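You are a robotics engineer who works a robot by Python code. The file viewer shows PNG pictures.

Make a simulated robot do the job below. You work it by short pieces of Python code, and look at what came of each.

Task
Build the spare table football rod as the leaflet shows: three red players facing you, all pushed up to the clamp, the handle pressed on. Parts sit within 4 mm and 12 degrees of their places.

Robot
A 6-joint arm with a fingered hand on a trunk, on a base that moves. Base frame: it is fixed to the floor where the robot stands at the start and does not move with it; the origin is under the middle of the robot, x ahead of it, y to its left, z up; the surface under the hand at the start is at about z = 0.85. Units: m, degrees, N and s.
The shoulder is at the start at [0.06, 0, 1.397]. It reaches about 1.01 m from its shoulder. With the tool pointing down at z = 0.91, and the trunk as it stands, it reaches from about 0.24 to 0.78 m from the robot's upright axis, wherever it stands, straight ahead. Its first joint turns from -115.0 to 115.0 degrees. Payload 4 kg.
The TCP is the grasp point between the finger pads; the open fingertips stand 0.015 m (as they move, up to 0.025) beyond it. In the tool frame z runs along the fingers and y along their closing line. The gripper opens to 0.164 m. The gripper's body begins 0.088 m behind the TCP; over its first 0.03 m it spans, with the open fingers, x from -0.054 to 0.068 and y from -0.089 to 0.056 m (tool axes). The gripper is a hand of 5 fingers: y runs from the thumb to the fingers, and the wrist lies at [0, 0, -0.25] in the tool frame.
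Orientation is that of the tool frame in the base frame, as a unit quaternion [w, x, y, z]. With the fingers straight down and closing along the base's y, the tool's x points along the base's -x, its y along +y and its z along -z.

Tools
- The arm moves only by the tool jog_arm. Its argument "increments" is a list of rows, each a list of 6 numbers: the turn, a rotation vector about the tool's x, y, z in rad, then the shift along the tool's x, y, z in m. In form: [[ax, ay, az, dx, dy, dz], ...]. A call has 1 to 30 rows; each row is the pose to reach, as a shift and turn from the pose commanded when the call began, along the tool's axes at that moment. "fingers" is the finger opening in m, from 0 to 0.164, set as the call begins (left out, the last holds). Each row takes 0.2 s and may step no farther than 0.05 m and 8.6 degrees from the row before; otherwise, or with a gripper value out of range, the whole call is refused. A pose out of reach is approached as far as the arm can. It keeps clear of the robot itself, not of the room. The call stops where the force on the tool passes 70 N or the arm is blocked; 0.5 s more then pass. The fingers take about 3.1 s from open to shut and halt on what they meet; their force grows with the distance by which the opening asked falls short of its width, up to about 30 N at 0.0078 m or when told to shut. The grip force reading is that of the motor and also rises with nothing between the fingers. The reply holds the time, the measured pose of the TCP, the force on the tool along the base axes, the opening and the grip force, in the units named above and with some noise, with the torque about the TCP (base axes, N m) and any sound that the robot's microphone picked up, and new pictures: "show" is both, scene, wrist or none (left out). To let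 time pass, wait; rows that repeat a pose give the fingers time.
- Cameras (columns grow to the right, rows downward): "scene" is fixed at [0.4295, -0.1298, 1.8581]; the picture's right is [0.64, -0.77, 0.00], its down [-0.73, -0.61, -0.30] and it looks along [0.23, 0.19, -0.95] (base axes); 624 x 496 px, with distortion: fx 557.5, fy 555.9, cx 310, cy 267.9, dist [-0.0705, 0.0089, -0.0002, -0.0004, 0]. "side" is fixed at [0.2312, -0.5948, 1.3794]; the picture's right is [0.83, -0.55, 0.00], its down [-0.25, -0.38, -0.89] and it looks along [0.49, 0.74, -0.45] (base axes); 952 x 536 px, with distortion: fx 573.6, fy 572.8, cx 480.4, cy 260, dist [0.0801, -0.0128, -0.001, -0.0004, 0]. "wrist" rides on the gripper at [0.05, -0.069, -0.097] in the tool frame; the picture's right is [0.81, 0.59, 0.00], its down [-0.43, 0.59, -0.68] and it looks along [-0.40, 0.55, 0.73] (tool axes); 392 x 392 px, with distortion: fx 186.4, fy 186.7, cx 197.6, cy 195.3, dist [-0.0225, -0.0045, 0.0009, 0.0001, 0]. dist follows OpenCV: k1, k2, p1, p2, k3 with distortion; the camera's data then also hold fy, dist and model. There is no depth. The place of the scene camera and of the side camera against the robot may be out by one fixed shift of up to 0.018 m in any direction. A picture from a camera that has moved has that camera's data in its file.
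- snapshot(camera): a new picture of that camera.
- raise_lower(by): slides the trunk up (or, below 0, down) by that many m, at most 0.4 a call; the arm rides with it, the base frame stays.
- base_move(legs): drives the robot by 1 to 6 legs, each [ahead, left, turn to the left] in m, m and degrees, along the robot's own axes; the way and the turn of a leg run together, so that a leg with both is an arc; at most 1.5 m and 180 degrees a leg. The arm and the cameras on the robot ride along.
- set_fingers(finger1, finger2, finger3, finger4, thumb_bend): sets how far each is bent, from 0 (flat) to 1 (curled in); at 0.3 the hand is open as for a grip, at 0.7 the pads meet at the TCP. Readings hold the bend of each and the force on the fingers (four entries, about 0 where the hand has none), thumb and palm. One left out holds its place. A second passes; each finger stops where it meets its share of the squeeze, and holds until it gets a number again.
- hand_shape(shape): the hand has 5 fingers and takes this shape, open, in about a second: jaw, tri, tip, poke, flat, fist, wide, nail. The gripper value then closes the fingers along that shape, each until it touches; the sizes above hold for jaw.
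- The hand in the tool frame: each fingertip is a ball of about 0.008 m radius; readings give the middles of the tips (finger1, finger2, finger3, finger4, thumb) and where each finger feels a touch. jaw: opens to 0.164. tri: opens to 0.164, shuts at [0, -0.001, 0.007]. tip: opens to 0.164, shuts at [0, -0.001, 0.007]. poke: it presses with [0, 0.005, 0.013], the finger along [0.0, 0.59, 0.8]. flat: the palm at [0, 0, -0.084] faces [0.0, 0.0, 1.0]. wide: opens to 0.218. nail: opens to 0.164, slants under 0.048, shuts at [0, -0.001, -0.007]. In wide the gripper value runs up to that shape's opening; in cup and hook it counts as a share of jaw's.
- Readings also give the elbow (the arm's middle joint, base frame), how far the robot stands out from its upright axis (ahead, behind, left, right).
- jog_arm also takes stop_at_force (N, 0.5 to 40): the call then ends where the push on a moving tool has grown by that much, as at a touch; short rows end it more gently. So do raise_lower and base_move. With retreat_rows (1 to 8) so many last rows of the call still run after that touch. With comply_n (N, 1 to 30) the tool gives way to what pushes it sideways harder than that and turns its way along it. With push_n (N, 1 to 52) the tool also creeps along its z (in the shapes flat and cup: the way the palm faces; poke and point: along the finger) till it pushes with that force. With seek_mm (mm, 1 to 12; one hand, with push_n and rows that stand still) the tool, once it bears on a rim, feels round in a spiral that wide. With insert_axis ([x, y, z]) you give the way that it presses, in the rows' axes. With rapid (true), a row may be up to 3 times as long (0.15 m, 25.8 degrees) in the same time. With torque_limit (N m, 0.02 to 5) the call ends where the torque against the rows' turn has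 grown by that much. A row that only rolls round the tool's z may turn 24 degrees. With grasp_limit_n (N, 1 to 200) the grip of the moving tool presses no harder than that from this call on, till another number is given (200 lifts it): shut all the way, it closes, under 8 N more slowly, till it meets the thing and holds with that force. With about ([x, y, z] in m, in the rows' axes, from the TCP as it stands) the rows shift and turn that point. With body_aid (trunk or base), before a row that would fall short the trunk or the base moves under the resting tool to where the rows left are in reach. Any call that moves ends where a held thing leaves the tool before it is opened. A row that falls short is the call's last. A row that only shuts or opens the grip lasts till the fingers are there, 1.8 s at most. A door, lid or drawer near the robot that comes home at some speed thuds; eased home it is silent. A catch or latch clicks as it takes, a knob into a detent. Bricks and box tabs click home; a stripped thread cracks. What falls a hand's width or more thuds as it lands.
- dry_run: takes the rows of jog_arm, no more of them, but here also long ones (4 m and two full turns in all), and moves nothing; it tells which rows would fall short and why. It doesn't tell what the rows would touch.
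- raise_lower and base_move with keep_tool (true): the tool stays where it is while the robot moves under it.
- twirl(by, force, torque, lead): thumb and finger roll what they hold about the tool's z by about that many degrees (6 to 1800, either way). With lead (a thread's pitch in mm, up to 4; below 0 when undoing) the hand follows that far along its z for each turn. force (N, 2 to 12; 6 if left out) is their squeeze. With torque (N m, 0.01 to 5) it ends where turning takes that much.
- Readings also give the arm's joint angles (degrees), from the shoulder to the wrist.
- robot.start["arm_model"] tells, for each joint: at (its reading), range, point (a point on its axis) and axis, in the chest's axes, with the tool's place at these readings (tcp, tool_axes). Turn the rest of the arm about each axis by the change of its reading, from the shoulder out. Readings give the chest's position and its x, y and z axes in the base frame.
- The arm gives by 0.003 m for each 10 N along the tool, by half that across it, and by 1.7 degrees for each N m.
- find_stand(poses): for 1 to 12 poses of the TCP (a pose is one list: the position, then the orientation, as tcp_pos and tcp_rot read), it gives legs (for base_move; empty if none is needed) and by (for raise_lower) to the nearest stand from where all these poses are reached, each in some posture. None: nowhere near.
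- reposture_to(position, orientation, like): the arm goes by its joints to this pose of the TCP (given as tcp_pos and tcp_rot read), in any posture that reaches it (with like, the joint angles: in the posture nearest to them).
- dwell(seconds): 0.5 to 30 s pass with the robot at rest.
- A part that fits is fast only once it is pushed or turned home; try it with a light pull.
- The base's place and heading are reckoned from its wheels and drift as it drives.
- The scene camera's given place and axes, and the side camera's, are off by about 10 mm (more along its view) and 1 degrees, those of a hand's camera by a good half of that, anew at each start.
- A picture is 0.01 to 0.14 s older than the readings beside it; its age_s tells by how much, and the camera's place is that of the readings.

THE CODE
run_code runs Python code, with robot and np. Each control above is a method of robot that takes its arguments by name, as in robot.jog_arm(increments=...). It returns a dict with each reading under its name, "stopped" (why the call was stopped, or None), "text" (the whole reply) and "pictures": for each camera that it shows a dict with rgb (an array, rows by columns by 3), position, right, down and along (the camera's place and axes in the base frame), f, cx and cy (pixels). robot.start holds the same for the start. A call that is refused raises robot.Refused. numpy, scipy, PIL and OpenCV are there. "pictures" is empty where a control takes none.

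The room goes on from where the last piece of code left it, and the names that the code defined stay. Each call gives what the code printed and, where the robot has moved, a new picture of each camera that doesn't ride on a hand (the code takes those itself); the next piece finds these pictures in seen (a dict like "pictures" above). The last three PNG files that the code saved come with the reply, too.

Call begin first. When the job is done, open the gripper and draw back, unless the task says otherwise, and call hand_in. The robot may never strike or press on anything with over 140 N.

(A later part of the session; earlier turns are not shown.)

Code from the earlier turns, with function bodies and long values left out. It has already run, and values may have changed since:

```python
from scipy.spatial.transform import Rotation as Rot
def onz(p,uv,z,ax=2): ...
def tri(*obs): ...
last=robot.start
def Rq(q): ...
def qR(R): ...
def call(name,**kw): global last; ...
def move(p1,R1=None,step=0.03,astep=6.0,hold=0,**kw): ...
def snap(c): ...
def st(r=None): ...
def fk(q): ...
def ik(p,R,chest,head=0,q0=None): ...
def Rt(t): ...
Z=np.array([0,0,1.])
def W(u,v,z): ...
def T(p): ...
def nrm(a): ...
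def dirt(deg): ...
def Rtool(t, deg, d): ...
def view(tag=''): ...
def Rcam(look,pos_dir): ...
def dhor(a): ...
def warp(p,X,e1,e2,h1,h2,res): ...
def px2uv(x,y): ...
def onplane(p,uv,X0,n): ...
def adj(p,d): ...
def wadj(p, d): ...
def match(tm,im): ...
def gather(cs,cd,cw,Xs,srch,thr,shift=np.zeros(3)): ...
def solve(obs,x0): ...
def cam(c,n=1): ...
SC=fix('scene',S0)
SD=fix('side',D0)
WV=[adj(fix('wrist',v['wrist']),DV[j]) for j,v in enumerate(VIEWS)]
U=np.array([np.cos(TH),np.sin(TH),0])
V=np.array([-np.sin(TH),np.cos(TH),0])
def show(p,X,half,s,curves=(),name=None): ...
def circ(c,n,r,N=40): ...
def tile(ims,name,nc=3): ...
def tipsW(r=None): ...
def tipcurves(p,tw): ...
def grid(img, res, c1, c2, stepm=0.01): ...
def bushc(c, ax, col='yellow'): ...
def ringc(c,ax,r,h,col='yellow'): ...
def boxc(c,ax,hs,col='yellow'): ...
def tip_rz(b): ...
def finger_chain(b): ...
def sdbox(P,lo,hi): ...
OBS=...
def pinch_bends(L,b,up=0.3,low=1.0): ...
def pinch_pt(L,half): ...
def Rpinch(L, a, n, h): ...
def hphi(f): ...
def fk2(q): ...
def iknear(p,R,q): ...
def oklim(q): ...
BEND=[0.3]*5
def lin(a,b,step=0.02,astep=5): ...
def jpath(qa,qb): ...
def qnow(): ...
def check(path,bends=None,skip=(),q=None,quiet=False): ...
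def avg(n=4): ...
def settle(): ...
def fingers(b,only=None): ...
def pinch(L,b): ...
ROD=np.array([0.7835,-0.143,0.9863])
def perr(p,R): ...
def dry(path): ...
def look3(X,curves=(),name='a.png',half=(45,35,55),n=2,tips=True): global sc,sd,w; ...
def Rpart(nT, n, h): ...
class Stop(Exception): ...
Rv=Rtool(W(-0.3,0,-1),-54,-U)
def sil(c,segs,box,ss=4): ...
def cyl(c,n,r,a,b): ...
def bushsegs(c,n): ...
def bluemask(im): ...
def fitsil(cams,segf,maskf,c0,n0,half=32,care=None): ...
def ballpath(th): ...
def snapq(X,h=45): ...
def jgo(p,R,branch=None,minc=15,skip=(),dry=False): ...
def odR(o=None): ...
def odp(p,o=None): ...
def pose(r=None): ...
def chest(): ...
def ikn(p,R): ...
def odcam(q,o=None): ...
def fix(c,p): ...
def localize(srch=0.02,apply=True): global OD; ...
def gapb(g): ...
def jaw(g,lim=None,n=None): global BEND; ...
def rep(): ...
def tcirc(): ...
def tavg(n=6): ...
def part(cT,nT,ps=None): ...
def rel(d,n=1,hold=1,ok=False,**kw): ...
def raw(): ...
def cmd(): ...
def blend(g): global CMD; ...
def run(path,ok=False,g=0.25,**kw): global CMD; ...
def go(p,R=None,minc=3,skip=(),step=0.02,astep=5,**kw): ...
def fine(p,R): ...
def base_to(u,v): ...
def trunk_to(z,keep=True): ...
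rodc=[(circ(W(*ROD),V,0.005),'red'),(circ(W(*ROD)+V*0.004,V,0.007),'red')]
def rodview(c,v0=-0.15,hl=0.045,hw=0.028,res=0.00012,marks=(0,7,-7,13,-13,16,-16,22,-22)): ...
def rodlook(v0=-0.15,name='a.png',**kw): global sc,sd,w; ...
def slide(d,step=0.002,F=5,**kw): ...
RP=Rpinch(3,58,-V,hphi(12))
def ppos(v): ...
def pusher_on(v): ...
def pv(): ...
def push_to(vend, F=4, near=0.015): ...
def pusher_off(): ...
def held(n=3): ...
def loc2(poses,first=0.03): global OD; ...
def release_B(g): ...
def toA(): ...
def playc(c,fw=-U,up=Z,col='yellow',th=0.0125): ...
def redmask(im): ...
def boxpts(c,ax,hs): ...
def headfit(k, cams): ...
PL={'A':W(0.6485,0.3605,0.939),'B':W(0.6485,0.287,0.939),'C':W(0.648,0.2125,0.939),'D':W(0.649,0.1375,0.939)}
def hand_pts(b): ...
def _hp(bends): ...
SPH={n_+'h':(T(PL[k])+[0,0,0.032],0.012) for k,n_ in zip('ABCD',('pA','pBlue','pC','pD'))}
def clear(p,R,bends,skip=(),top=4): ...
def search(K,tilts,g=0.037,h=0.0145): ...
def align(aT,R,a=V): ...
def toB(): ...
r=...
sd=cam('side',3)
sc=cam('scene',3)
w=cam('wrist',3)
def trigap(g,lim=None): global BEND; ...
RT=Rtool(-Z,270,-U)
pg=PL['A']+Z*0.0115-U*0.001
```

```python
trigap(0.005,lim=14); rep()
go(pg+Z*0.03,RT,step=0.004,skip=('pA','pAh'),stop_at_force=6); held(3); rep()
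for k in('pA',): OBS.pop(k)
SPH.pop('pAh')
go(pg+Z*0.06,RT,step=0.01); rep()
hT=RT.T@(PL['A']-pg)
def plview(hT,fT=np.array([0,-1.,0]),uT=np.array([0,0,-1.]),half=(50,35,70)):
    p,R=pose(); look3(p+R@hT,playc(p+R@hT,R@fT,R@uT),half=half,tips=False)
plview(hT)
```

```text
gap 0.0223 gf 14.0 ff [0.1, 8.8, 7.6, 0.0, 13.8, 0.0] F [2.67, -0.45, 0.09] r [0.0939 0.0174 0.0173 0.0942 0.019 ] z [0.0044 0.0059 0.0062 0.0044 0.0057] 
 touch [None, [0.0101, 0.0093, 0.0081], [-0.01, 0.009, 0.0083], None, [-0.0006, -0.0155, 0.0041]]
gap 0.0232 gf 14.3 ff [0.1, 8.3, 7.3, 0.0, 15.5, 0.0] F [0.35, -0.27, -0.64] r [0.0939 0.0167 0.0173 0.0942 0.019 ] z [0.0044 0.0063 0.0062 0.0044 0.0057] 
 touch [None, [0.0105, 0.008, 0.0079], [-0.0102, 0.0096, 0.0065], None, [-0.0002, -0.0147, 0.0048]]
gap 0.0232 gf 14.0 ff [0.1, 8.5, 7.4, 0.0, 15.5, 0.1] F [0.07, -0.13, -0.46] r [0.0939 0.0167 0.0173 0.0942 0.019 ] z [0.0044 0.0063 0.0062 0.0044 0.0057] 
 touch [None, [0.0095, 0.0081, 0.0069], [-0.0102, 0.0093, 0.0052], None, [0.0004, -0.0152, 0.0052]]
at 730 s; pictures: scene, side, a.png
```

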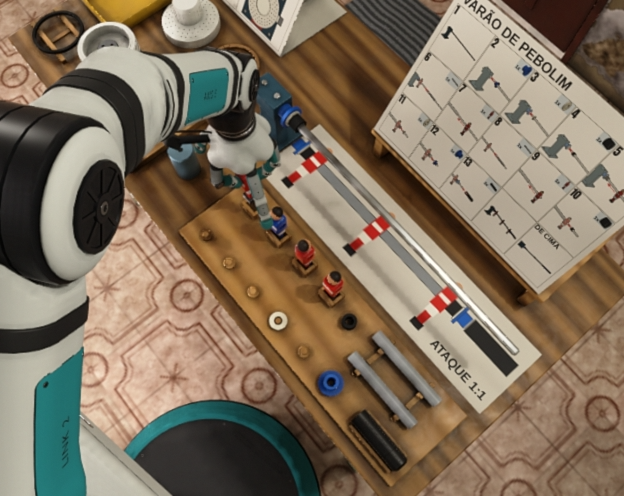

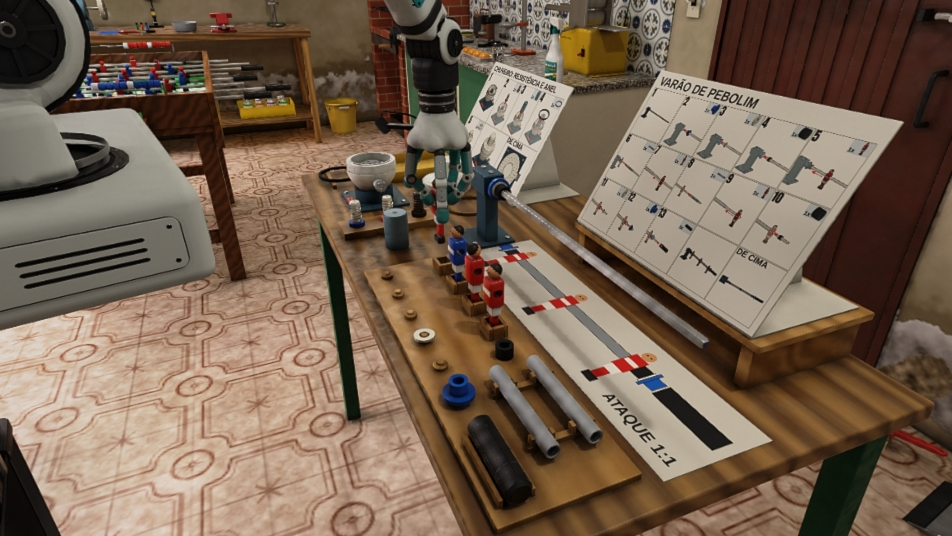

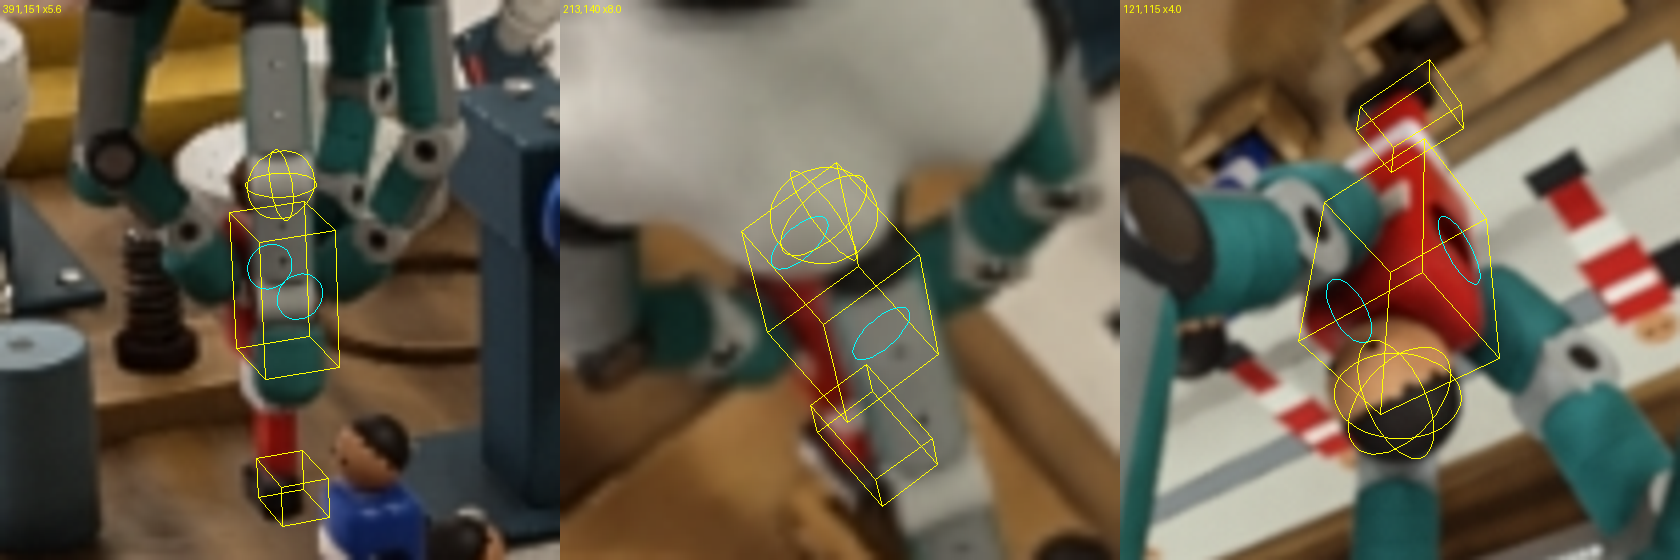

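```python
def touch_avg(n=4):
    o=[]
    for _ in range(n): call('dwell',seconds=0.5); o.append([t for t in last['touch'] if t])
    return np.mean(o,0)
def carry_to_rod(R,hT,half,gap=0.03):
    p=cmd()[0]; go(p*[1,1,0]+Z*1.10,minc=-5); held()
    jgo(W(ROD[0]-0.02,ROD[1]-half-gap-0.01,1.11),R,0); held()
    go(W(*ROD)-V*(half+gap)-R@hT,R); held()
ta=touch_avg(); print(ta)
hT=np.array([0,(ta[:2,1].mean()+ta[2,1])/2,0.0108])
carry_to_rod(RT,hT,0.014)
localize(0.008,apply=False)
pt=W(*ROD)-V*0.024-RT@hT; go(pt,RT,step=0.008); print(perr(pt,RT))
rodlook(-0.155); p,R=pose()
tile([show(c,p+R@hT,h,280/h,playc(p+R@hT)+rodc) for c,h in zip((sd,sc,w),(65,45,70))],'b.png')
```

```text
[[ 0.01    0.0083  0.0068]
 [-0.0099  0.0087  0.006 ]
 [-0.0001 -0.0149  0.0048]]
jgo 21 [ 31.  42.  84.   0.  54. -20.] ((94.8, 'f2.2'), 'rod')
localize 5 pts, rms px 0.11 dx dy mm [ 24.7 -25.8] yaw -2.04
(array([-1.8, -0.2, -1. ]), array([0.09, 0.07, 0.01]))
at 744 s; pictures: scene, side, a.png, b.png
```

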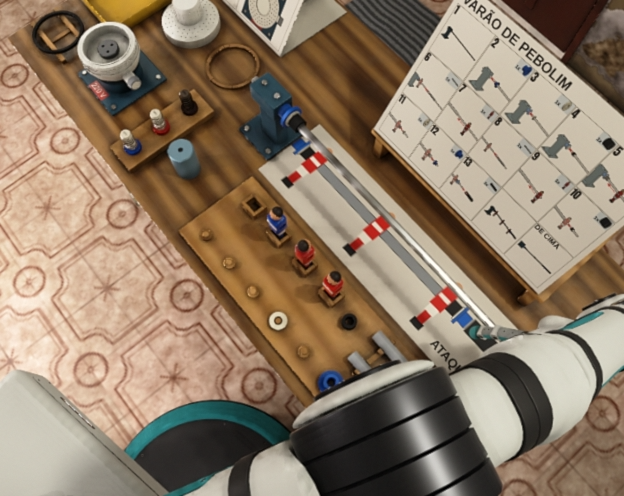

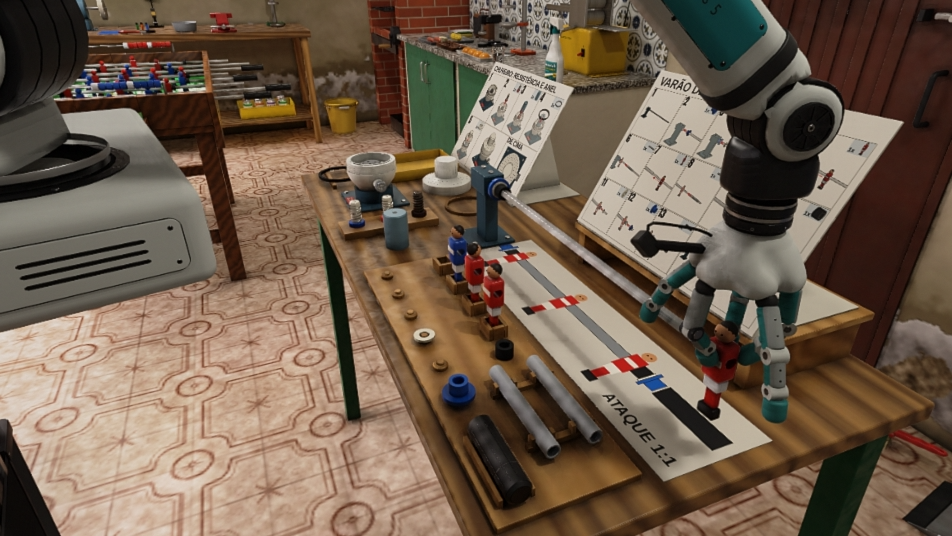

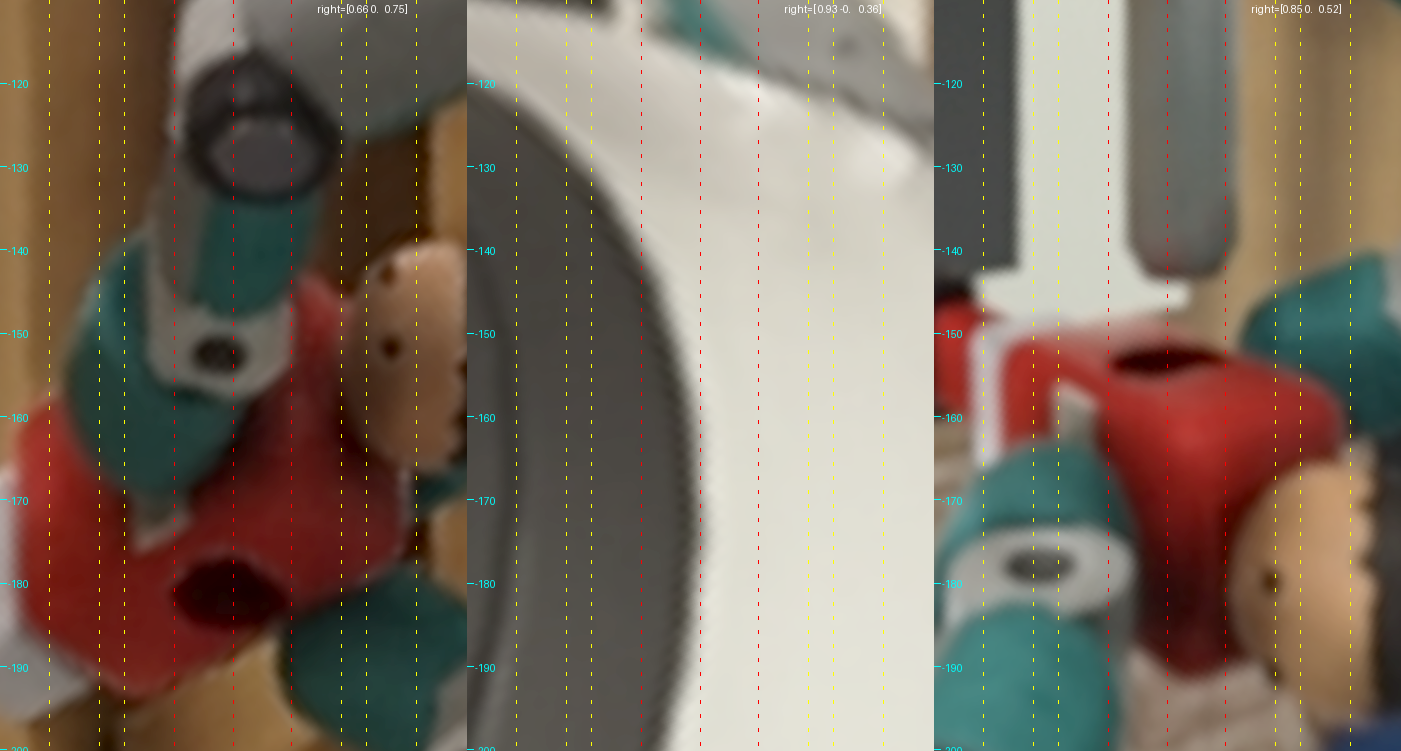

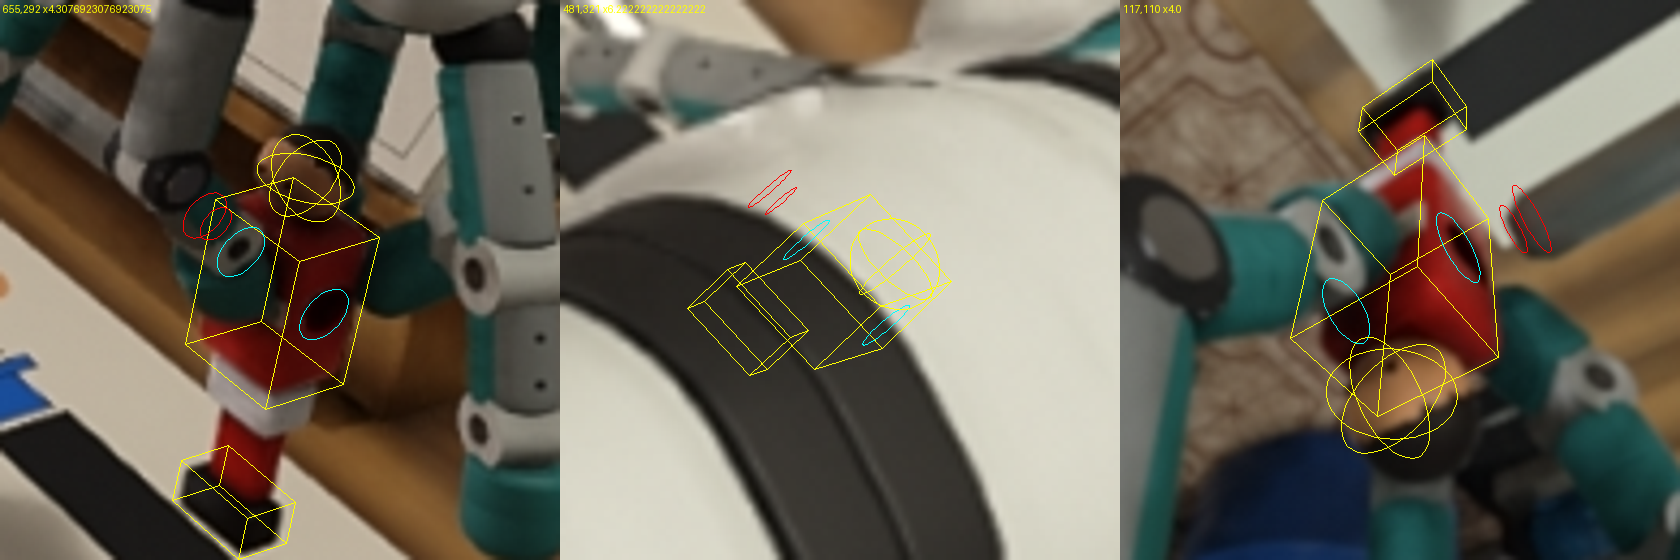

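```python
p,R=cmd(); run([(p+U*0.0014,R)]*2,g=0)
r=slide(V*0.022,0.001,F=4)
if not r['stopped']: r=slide(V*0.03,0.002,F=6)
if not r['stopped']: r=slide(V*0.04,0.004,F=6)
rodlook(-0.10)
```

```text
at [ 0.7871 -0.1468  0.9966] F [0.  0.  0.1] ff [0.1, 8.7, 7.0, 0.0, 15.2, 0.0]
at [ 0.7868 -0.1164  0.9949] F [-1.5 -0.9 -2.7] ff [0.1, 8.5, 6.7, 0.0, 15.9, 0.0]
at [ 0.7876 -0.0754  0.9949] F [-0.3 -2.3 -6.3] ff [0.0, 8.6, 6.4, 0.1, 14.9, 0.0]
at 757 s; pictures: scene, side, a.png
```

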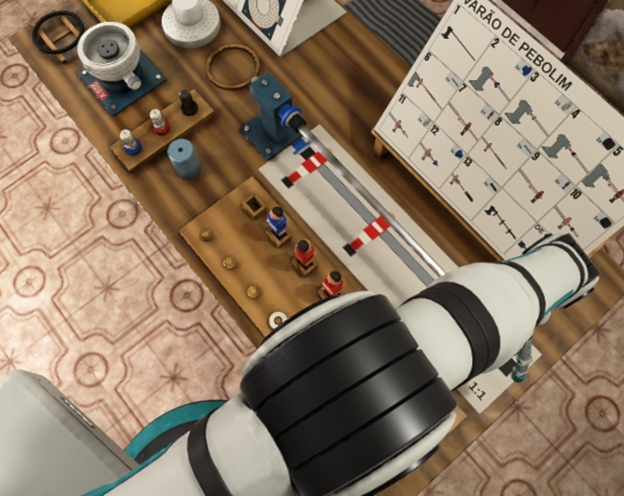

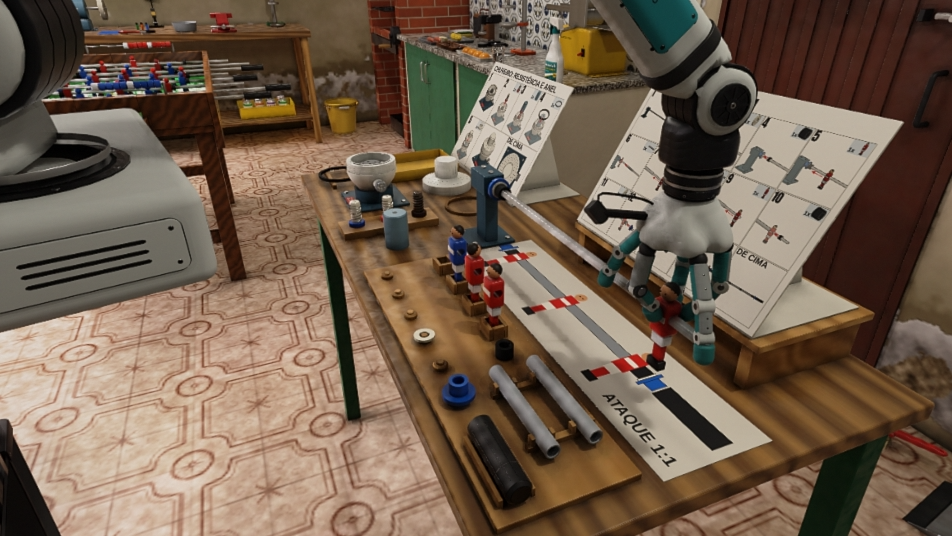

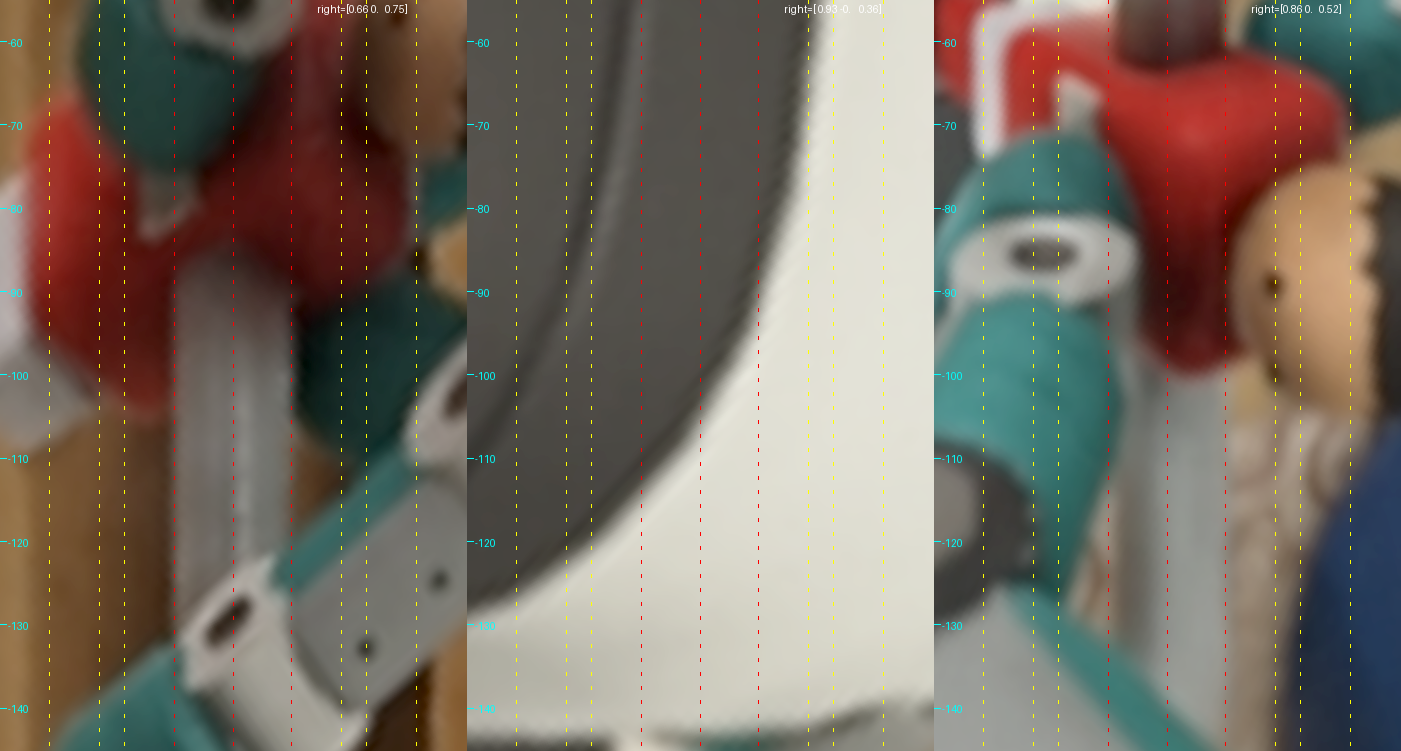

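```python
def relax(n=3):
    for _ in range(n):
        call('dwell',seconds=1); F=T(last['mean force'])
        if np.hypot(F[0],F[2])<1.2: break
        p,R=cmd(); run([(p+U*F[0]*0.0003+Z*F[2]*0.0003,R)]*2,g=0)
    print('relaxed',F.round(1),T(pose()[0]))
relax(); pP=pose()[0]; 
trigap(0.05); p,R=cmd(); go(p+Z*0.09,R,step=0.01,minc=0)
jgo(ppos(-0.125)-hphi(12)*0.13-V*0.03,RP,0); call('dwell',seconds=2)
Xp=W(ROD[0],T(pP)[1],ROD[2])
look3(Xp-Z*0.02,playc(Xp),half=(65,45,70),tips=False)
```

```text
relaxed [0.1 0.3 0.3] [ 0.7873 -0.0756  0.9964]
jgo 24 [ 41.  44.  86.  38.  63. 107.] ((70.1, 'f3.2'), 'rod')
at 775 s; pictures: scene, side, a.png
```

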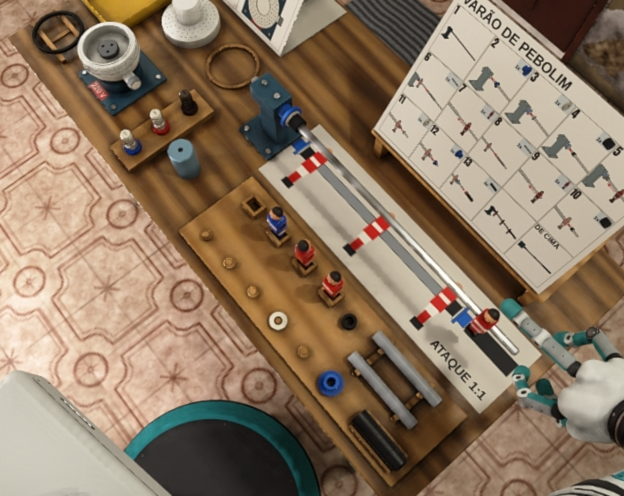

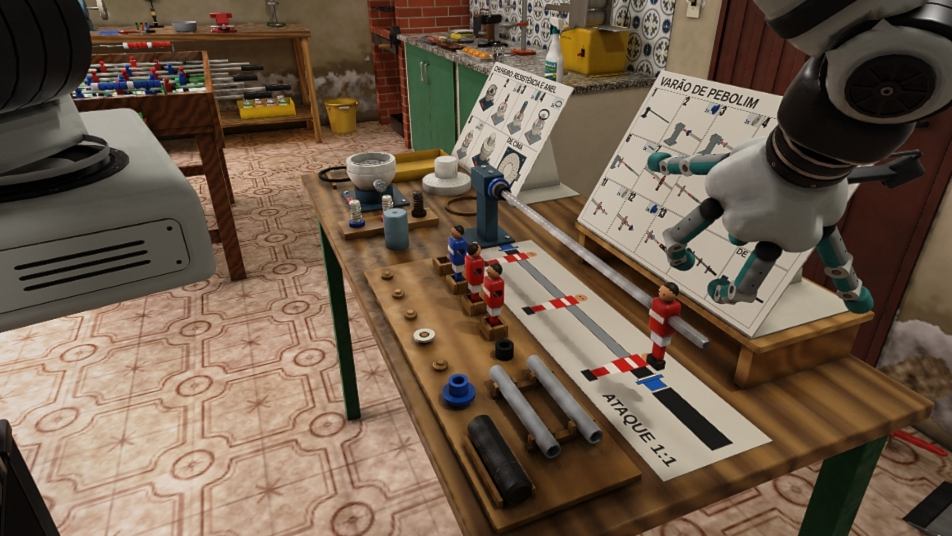

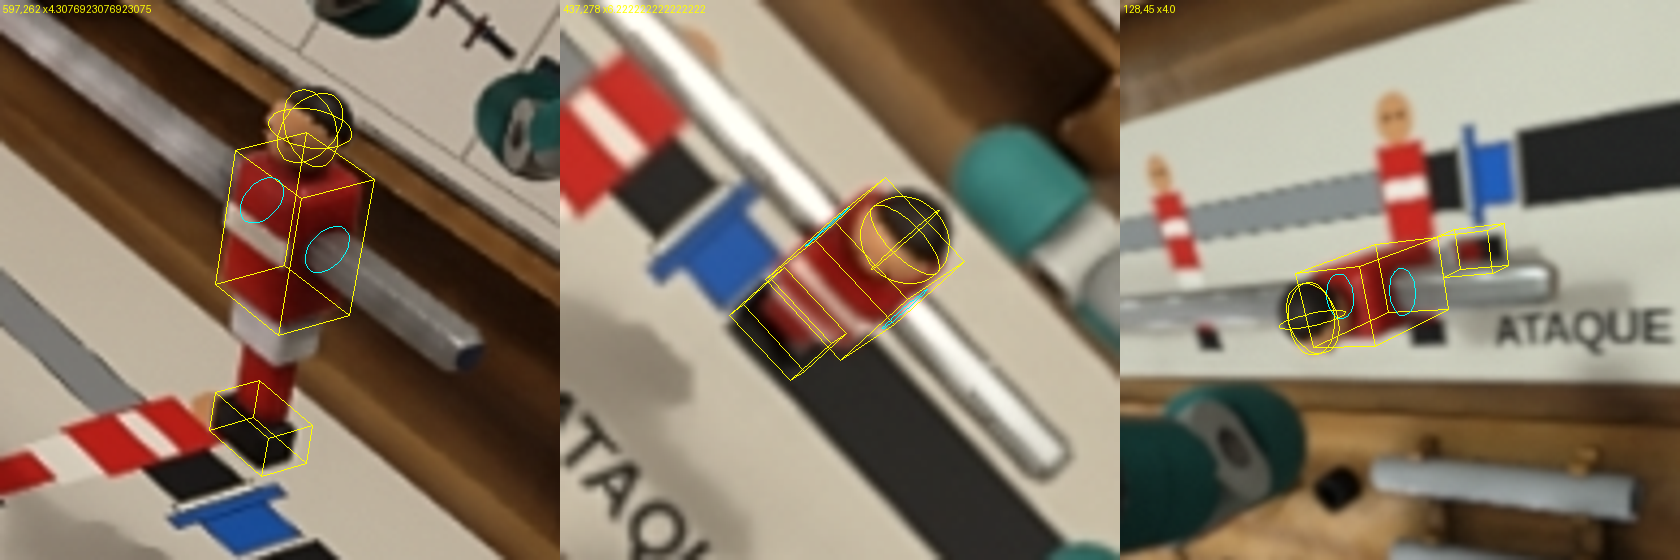

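```python
pusher_on(-0.115)
push_to(0.355)
pusher_off()
call('hand_shape',shape='tri'); trigap(0.04)
jgo(W(0.62,-0.05,1.08),Rv,0); call('dwell',seconds=1)
Xp=W(ROD[0],0.369,ROD[2])
look3(Xp-Z*0.02,playc(Xp),half=(45,35,40),tips=False)
def tubec(c,ax,r=0.0105,L=0.1575,col='yellow',cm=None):
    o=[(circ(c+ax*s*L/2,ax,r),col) for s in(-1,1)]
    if cm is not None:
        e=nrm(np.cross(ax,c-cm['position'])); o+=[(np.linspace(c-ax*L/2,c+ax*L/2,8)+e*r*s,col) for s in(-1,1)]
    return o
a=tri((SC,(160+653/3,60+828/3)),(SD,(340+581/3,140+665/3)));b=tri((SC,(160+832/3,60+1030/3)),(SD,(340+768/3,140+890/3))); print(T(a[0]),T(b[0]))
a=tri((SC,(160+578/3,60+888/3)),(SD,(340+469/3,140+695/3)));b=tri((SC,(160+760/3,60+1095/3)),(SD,(340+640/3,140+936/3))); print(T(a[0]),T(b[0]))
a=tri((SC,(160+597/3,60+1068/3)),(SD,(340+420/3,140+858/3)));b=tri((SC,(160+722/3,60+1215/3)),(SD,(340+537/3,140+1063/3))); print(T(a[0]),T(b[0]))
```

```text
jgo 2 [ 38.  44.  90.  40.  59. 107.] ((78.5, 'f2.2'), 'rod')
tips [[-17.7, -0.1, -4.2], [16.9, 0.5, 2.4]] [0.1, 0.0, 0.0, 0.2, 0.0, 0.1]
v 0.0356 F [ 0.2 -0.6 -0.1] [0.0, 0.0, 0.1, 0.1, 0.0, 0.0]
v 0.1854 F [-0.3  0.1 -0.2] [0.0, 0.0, 0.0, 0.0, 0.0, 0.0]
v 0.33 F [ 0.2 -0.3 -0.2] [0.1, 0.0, 0.2, 0.1, 0.0, 0.0]
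STOPPED jog_arm stopped in row 22: the force on the tool changed by as much as was asked; the commanded pose now lies on the row's line, as far along as the tool got
at [0.7853 0.3446 0.9886] F [-0.1 -2.4 -0.1] ff [0.0, 0.0, 2.3, 0.0, 1.1, 0.1]
rear face at 0.362
STOPPED jog_arm stopped in row 4: the held thing left the tool; the commanded pose is now the measured one
jgo 30 [ 18.  32. 108.  -2.  56. -41.] ((70.7, 'f2.2'), 'rod')
[0.6589 0.0241 0.8805] [ 0.6592 -0.1282  0.8797]
[0.6024 0.0258 0.8798] [ 0.6033 -0.1279  0.878 ]
[ 0.5431 -0.0575  0.878 ] [ 0.5432 -0.162   0.8753]
at 836 s; pictures: scene, side, a.png
```

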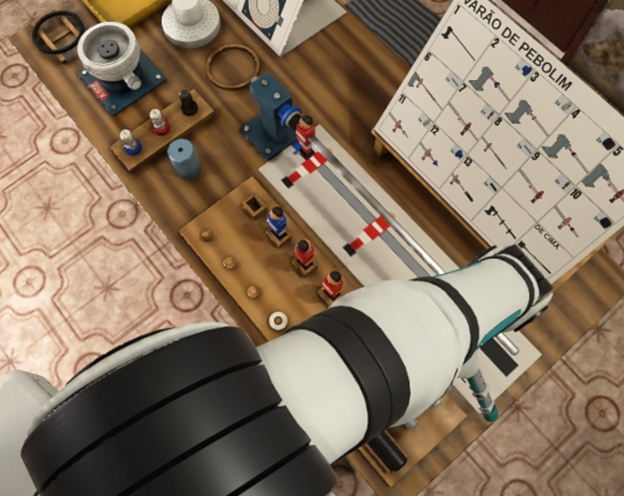

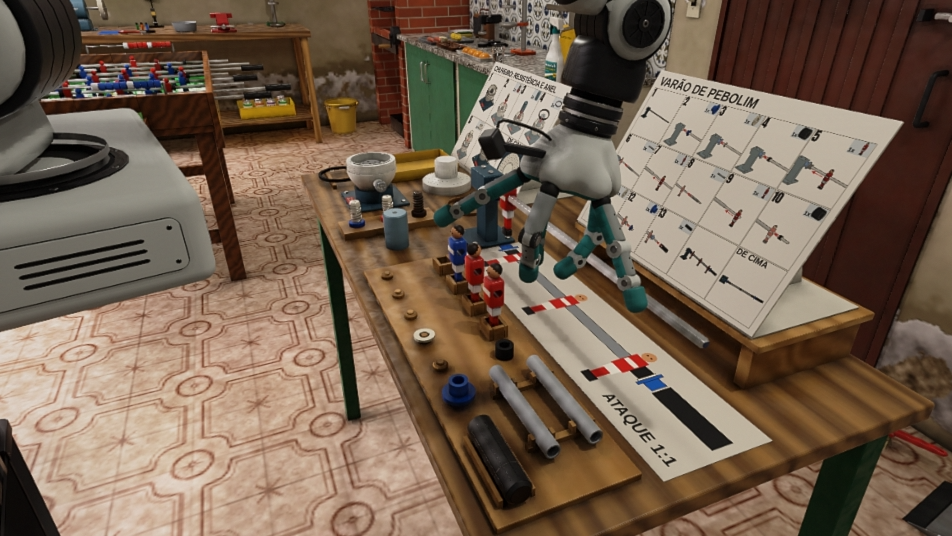

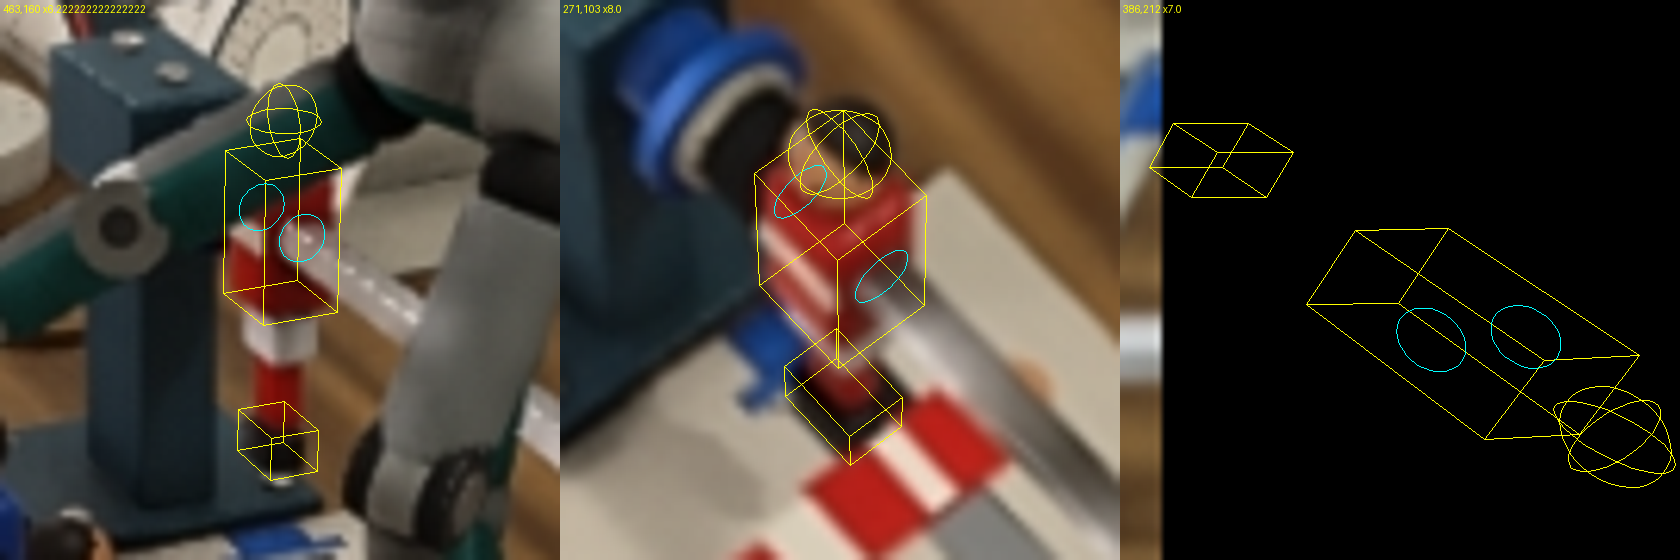

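```python
OBS['plr1']=((0.770,0.355,0.905),(0.797,0.43,1.03))
TB1=W(0.603,-0.052,0.879);TB2=W(0.659,-0.052,0.879);HD=W(0.543,-0.110,0.8765)
OBS['tube1']=((0.5935,-0.131,0.85),(0.6125,0.027,0.889));OBS['tube2']=((0.6495,-0.131,0.85),(0.6685,0.027,0.889));OBS['handle']=((0.528,-0.165,0.85),(0.558,-0.055,0.891));OBS['hrail']=((0.52,-0.16,0.85),(0.566,-0.06,0.872))
ims=[]
for c,h in((SD,95),(SC,62),(WV[5],75)):
    ims.append(show(c,W(0.6,-0.07,0.879),h,280/h,tubec(TB1,V,cm=c)+tubec(TB2,V,cm=c)+tubec(HD,V,.016,.11,cm=c)))
tile(ims,'a.png')
RT2=Rtool(-Z,270,U)
for nm_,X in(('tube1',TB1),('tube2',TB2)):
    for R in(RT,RT2):
        p=X+Z*0.0065; print(nm_,ikn(p,R),clear(p,R,[0.0,.62,.62,0.0,.62],skip=(nm_,),top=3),clear(p,R,[0.26,.65,.65,0.26,.65],skip=(nm_,),top=3))
```

```text
tube1 [array([ 20.,  51., 117.,   0.,  12.,  -8.]), array([  20.,   51.,  117., -180.,  -12.,  172.])] [('handle', (-2.9, 'f5.1')), ('tube2', (5.2, 'f2.1')), ('hrail', (6.0, 'f5.2'))] [('handle', (1.3, 'f5.1')), ('hrail', (2.7, 'f4.2')), ('bush2', (8.9, 'f1.2'))]
tube1 [array([ 20.,  51., 117.,   0.,  12., 172.]), array([  20.,   51.,  117., -180.,  -12.,   -8.])] [('tube2', (-1.7, 'f5.1')), ('handle', (3.0, 'f2.1')), ('hrail', (7.8, 'f2.2'))] [('tube2', (3.3, 'f5.1')), ('handle', (7.1, 'f2.1')), ('tray', (9.6, 'f2.2'))]
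tube2 [array([ 19.,  54., 107.,   0.,  19.,  -7.]), array([  19.,   54.,  107., -180.,  -19.,  173.])] [('tube1', (-1.7, 'f5.1')), ('tray', (9.9, 'f2.2')), ('K2', (11.3, 'f1.2'))] [('tube1', (3.3, 'f5.1')), ('tray', (9.6, 'f2.2')), ('table', (17.6, 'f2.2'))]
tube2 [array([ 19.,  54., 107.,   0.,  19., 173.]), array([  19.,   54.,  107., -180.,  -19.,   -7.])] [('tube1', (5.2, 'f2.1')), ('tray', (9.9, 'f2.2')), ('table', (17.9, 'f2.2'))] [('tube1', (9.2, 'f2.1')), ('tray', (9.6, 'f2.2')), ('table', (17.6, 'f2.2'))]
at 836 s; pictures: a.png
```

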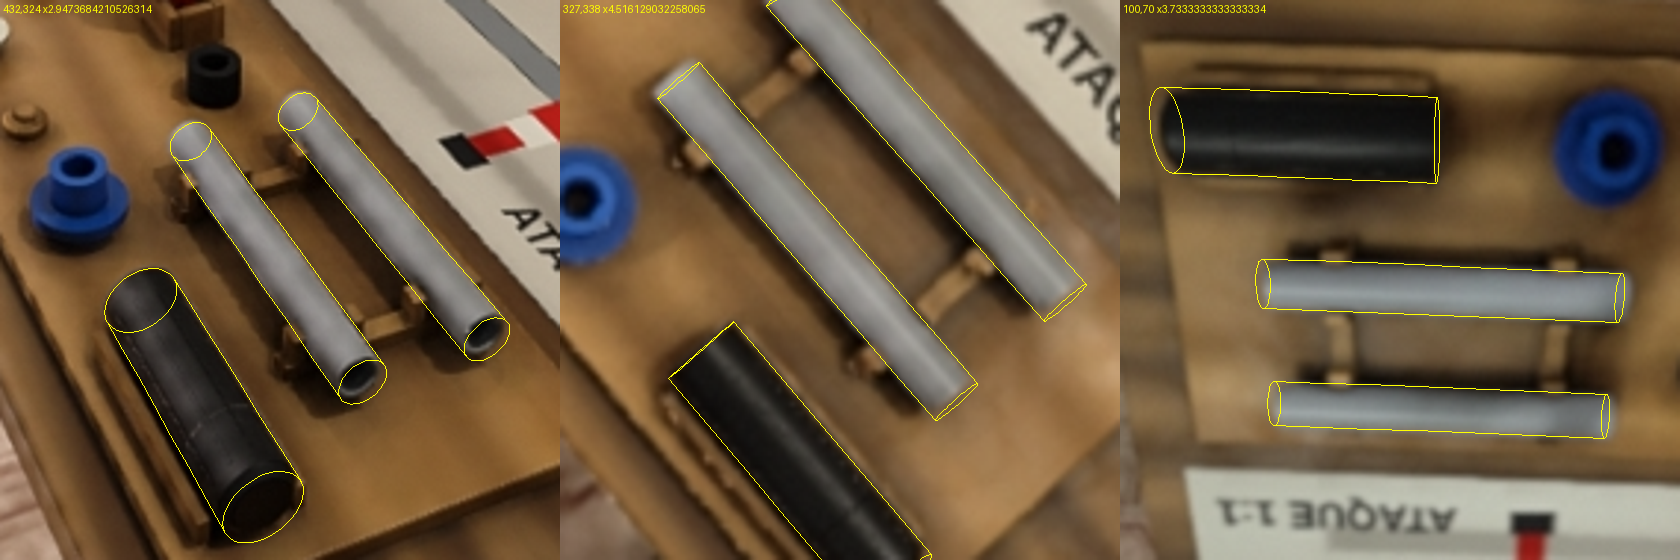

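```python
TB1=W(0.603,-0.0505,0.879);TB2=W(0.659,-0.0505,0.879)
def pick_tube(X,nm_,dv=0.0,g=0.033,lim=14):
    trigap(g); pg=X+Z*0.0062+U*0.002+V*dv
    jgo(pg+Z*0.14,RT,0); go(pg+Z*0.028,RT,skip=(nm_,))
    go(pg,RT,step=0.003,skip=(nm_,),minc=-1,stop_at_force=3); print(fine(pg,RT),last['finger forces'])
    trigap(0.004,lim=lim); rep()
    OBS.pop(nm_); go(pg+Z*0.025,RT,step=0.004,minc=-1,stop_at_force=5); held()
    go(pg+Z*0.06,RT,step=0.01); held(); return pg
pg=pick_tube(TB2,'tube2')
ta=touch_avg(); print(ta)
hT=np.array([0,(ta[:2,1].mean()+ta[2,1])/2,(ta[:2,2].mean()+ta[2,2])/2])
carry_to_rod(RT,hT,0.079)
pt=W(*ROD)-V*0.089-RT@hT; go(pt,RT,step=0.008); print(perr(pt,RT))
rodlook(-0.155); tile([rodview(c,-0.225,hl=0.1,res=0.00025,marks=(0,7,-7,10.5,-10.5)) for c in(sd,sc,w)],'b.png')
```

```text
jgo 6 [ 18.  35. 113.   0.  32.  -7.] ((82.3, 'f1.2'), 'pDh')
(array([-0.1, -0.3, -0.1]), array([-0.25, -0.05,  0.17])) [0.0, 0.1, 0.0, 0.0, 0.1, 0.0]
gap 0.0191 gf 14.4 ff [0.0, 7.0, 7.0, 0.0, 13.8, 0.1] F [-0.33, 0.0, 0.31] r [0.0936 0.015  0.0159 0.0955 0.0168] z [0.0052 0.0064 0.0061 0.0043 0.0057] 
 touch [None, [0.0095, 0.008, 0.0061], [-0.0092, 0.0066, 0.0056], None, [-0.0004, -0.0118, 0.0061]]
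[[ 0.0099  0.0069  0.0059]
 [-0.01    0.0071  0.0059]
 [ 0.0002 -0.0119  0.0059]]
jgo 8 [ 36.  46.  77.   0.  57. -25.] ((104.2, 'f2.2'), 'rod')
(array([0.2, 0.2, 1.1]), array([ 0.02,  0.16, -0.31]))
at 865 s; pictures: scene, side, a.png, b.png
```

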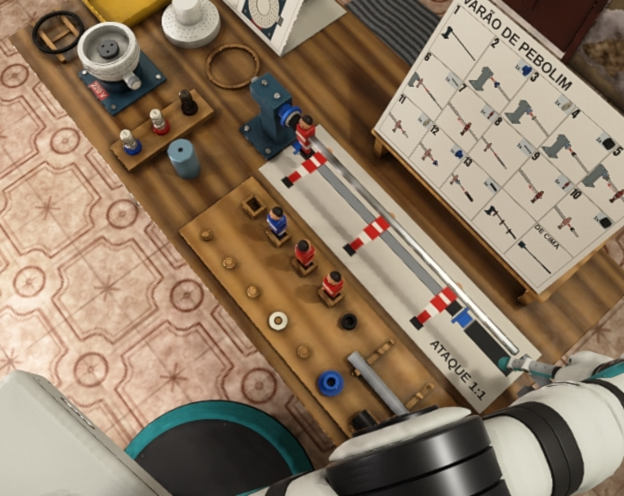

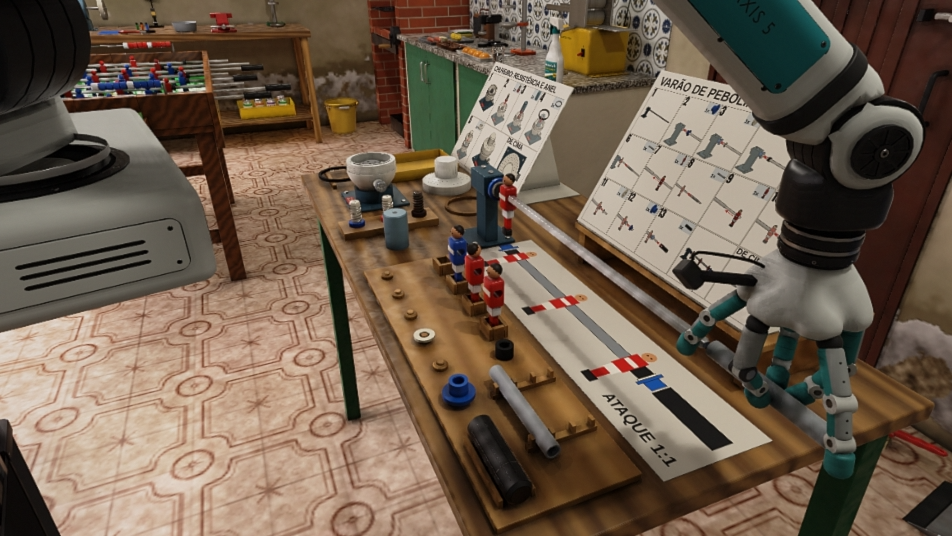

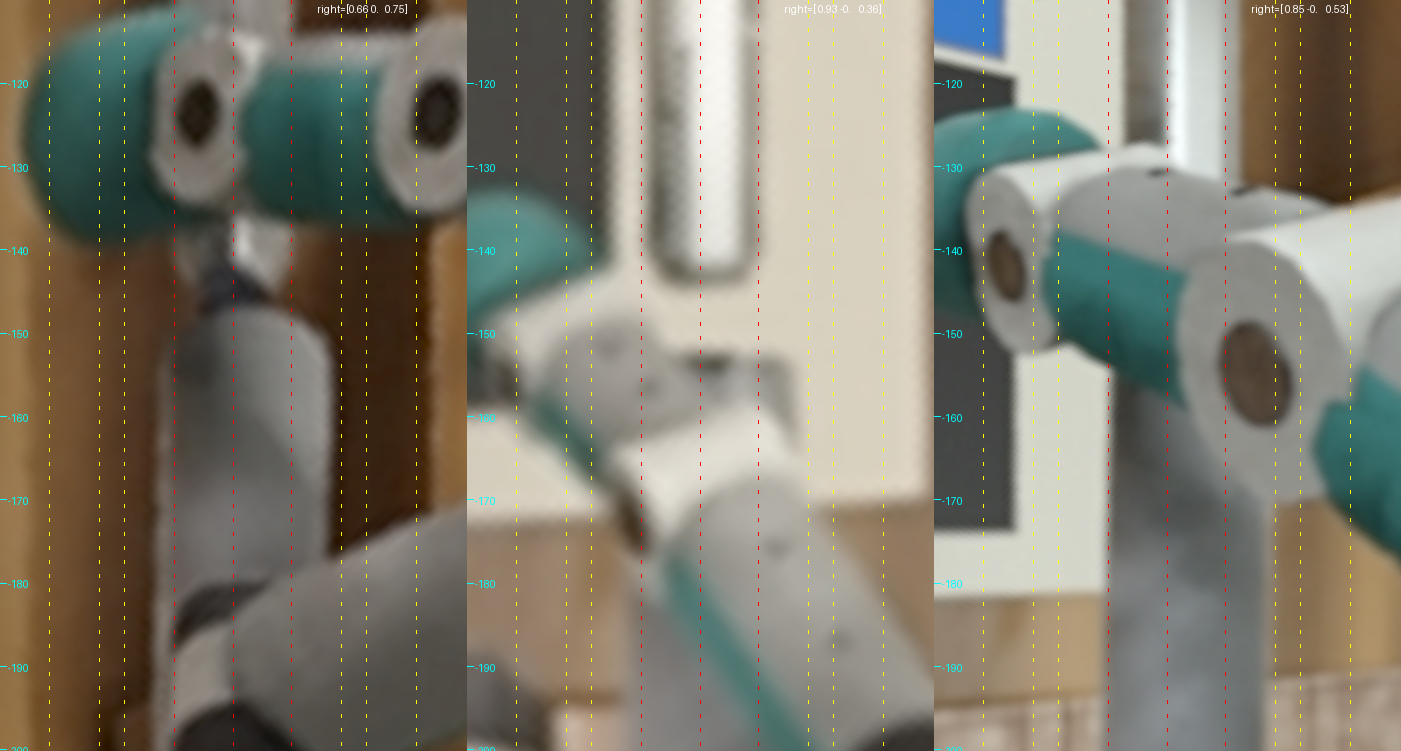

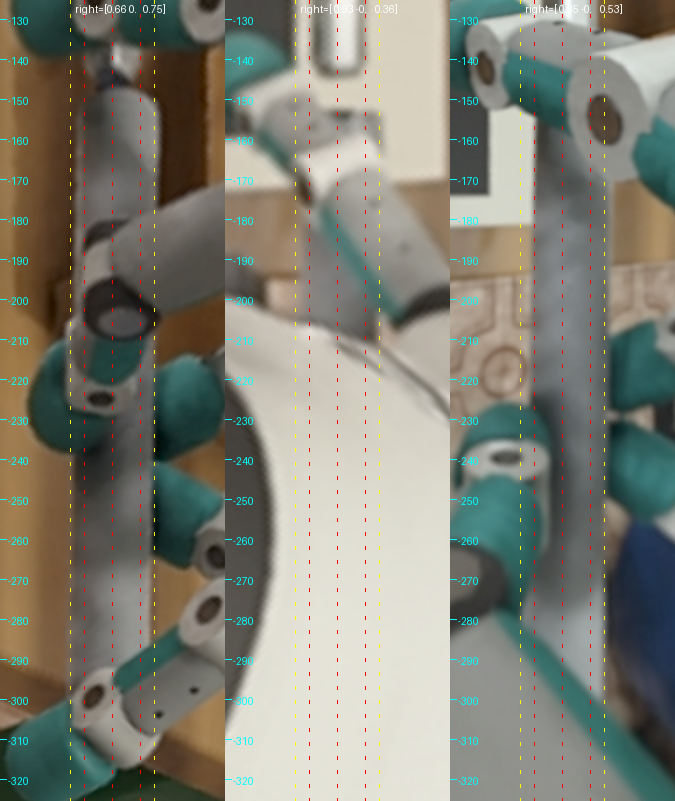

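```python
p,R=cmd(); R=Rot.from_rotvec(-U*np.radians(0.5)).as_matrix()@R; run([(p-Z*0.0008,R)]*2,g=0)
r=slide(V*0.022,0.001,F=4)
for d in(0.03,0.05,0.06,0.06):
    if r['stopped']: break
    relax(2); r=slide(V*d,0.004,F=6); print('M',T(last['moment']))
```

```text
at [ 0.7855 -0.2108  0.9917] F [-0.2  0.3 -0.2] ff [0.0, 6.8, 7.8, 0.0, 14.7, 0.1]
relaxed [ 0.2 -0.1 -0.3] [ 0.7855 -0.2108  0.9917]
at [ 0.7862 -0.1812  0.992 ] F [-0.4 -0.3 -0.3] ff [0.1, 7.7, 7.6, 0.1, 15.1, 0.1]
M [-0.008  -0.0117  0.03  ]
relaxed [ 0.1 -0.   0. ] [ 0.7865 -0.1809  0.9919]
at [ 0.7849 -0.1305  0.9927] F [ 0.8 -0.  -0.7] ff [0.1, 7.7, 6.8, 0.0, 14.3, 0.0]
M [-0.0117  0.008  -0.02  ]
relaxed [ 0.2  0.1 -0.3] [ 0.7858 -0.1311  0.9915]
at [ 0.786  -0.0697  0.9909] F [-0.1  0.2 -0. ] ff [0.0, 8.1, 7.0, 0.1, 15.7, 0.0]
M [-0.0313  0.0043  0.02  ]
relaxed [-0.6  0.1  0.2] [ 0.786  -0.0697  0.9909]
at [ 0.7852 -0.0107  0.9911] F [-0.  -0.  -0.1] ff [0.0, 7.2, 7.8, 0.1, 14.7, 0.0]
M [ 0.008   0.0117 -0.03  ]
at 889 s; pictures: scene, side
```

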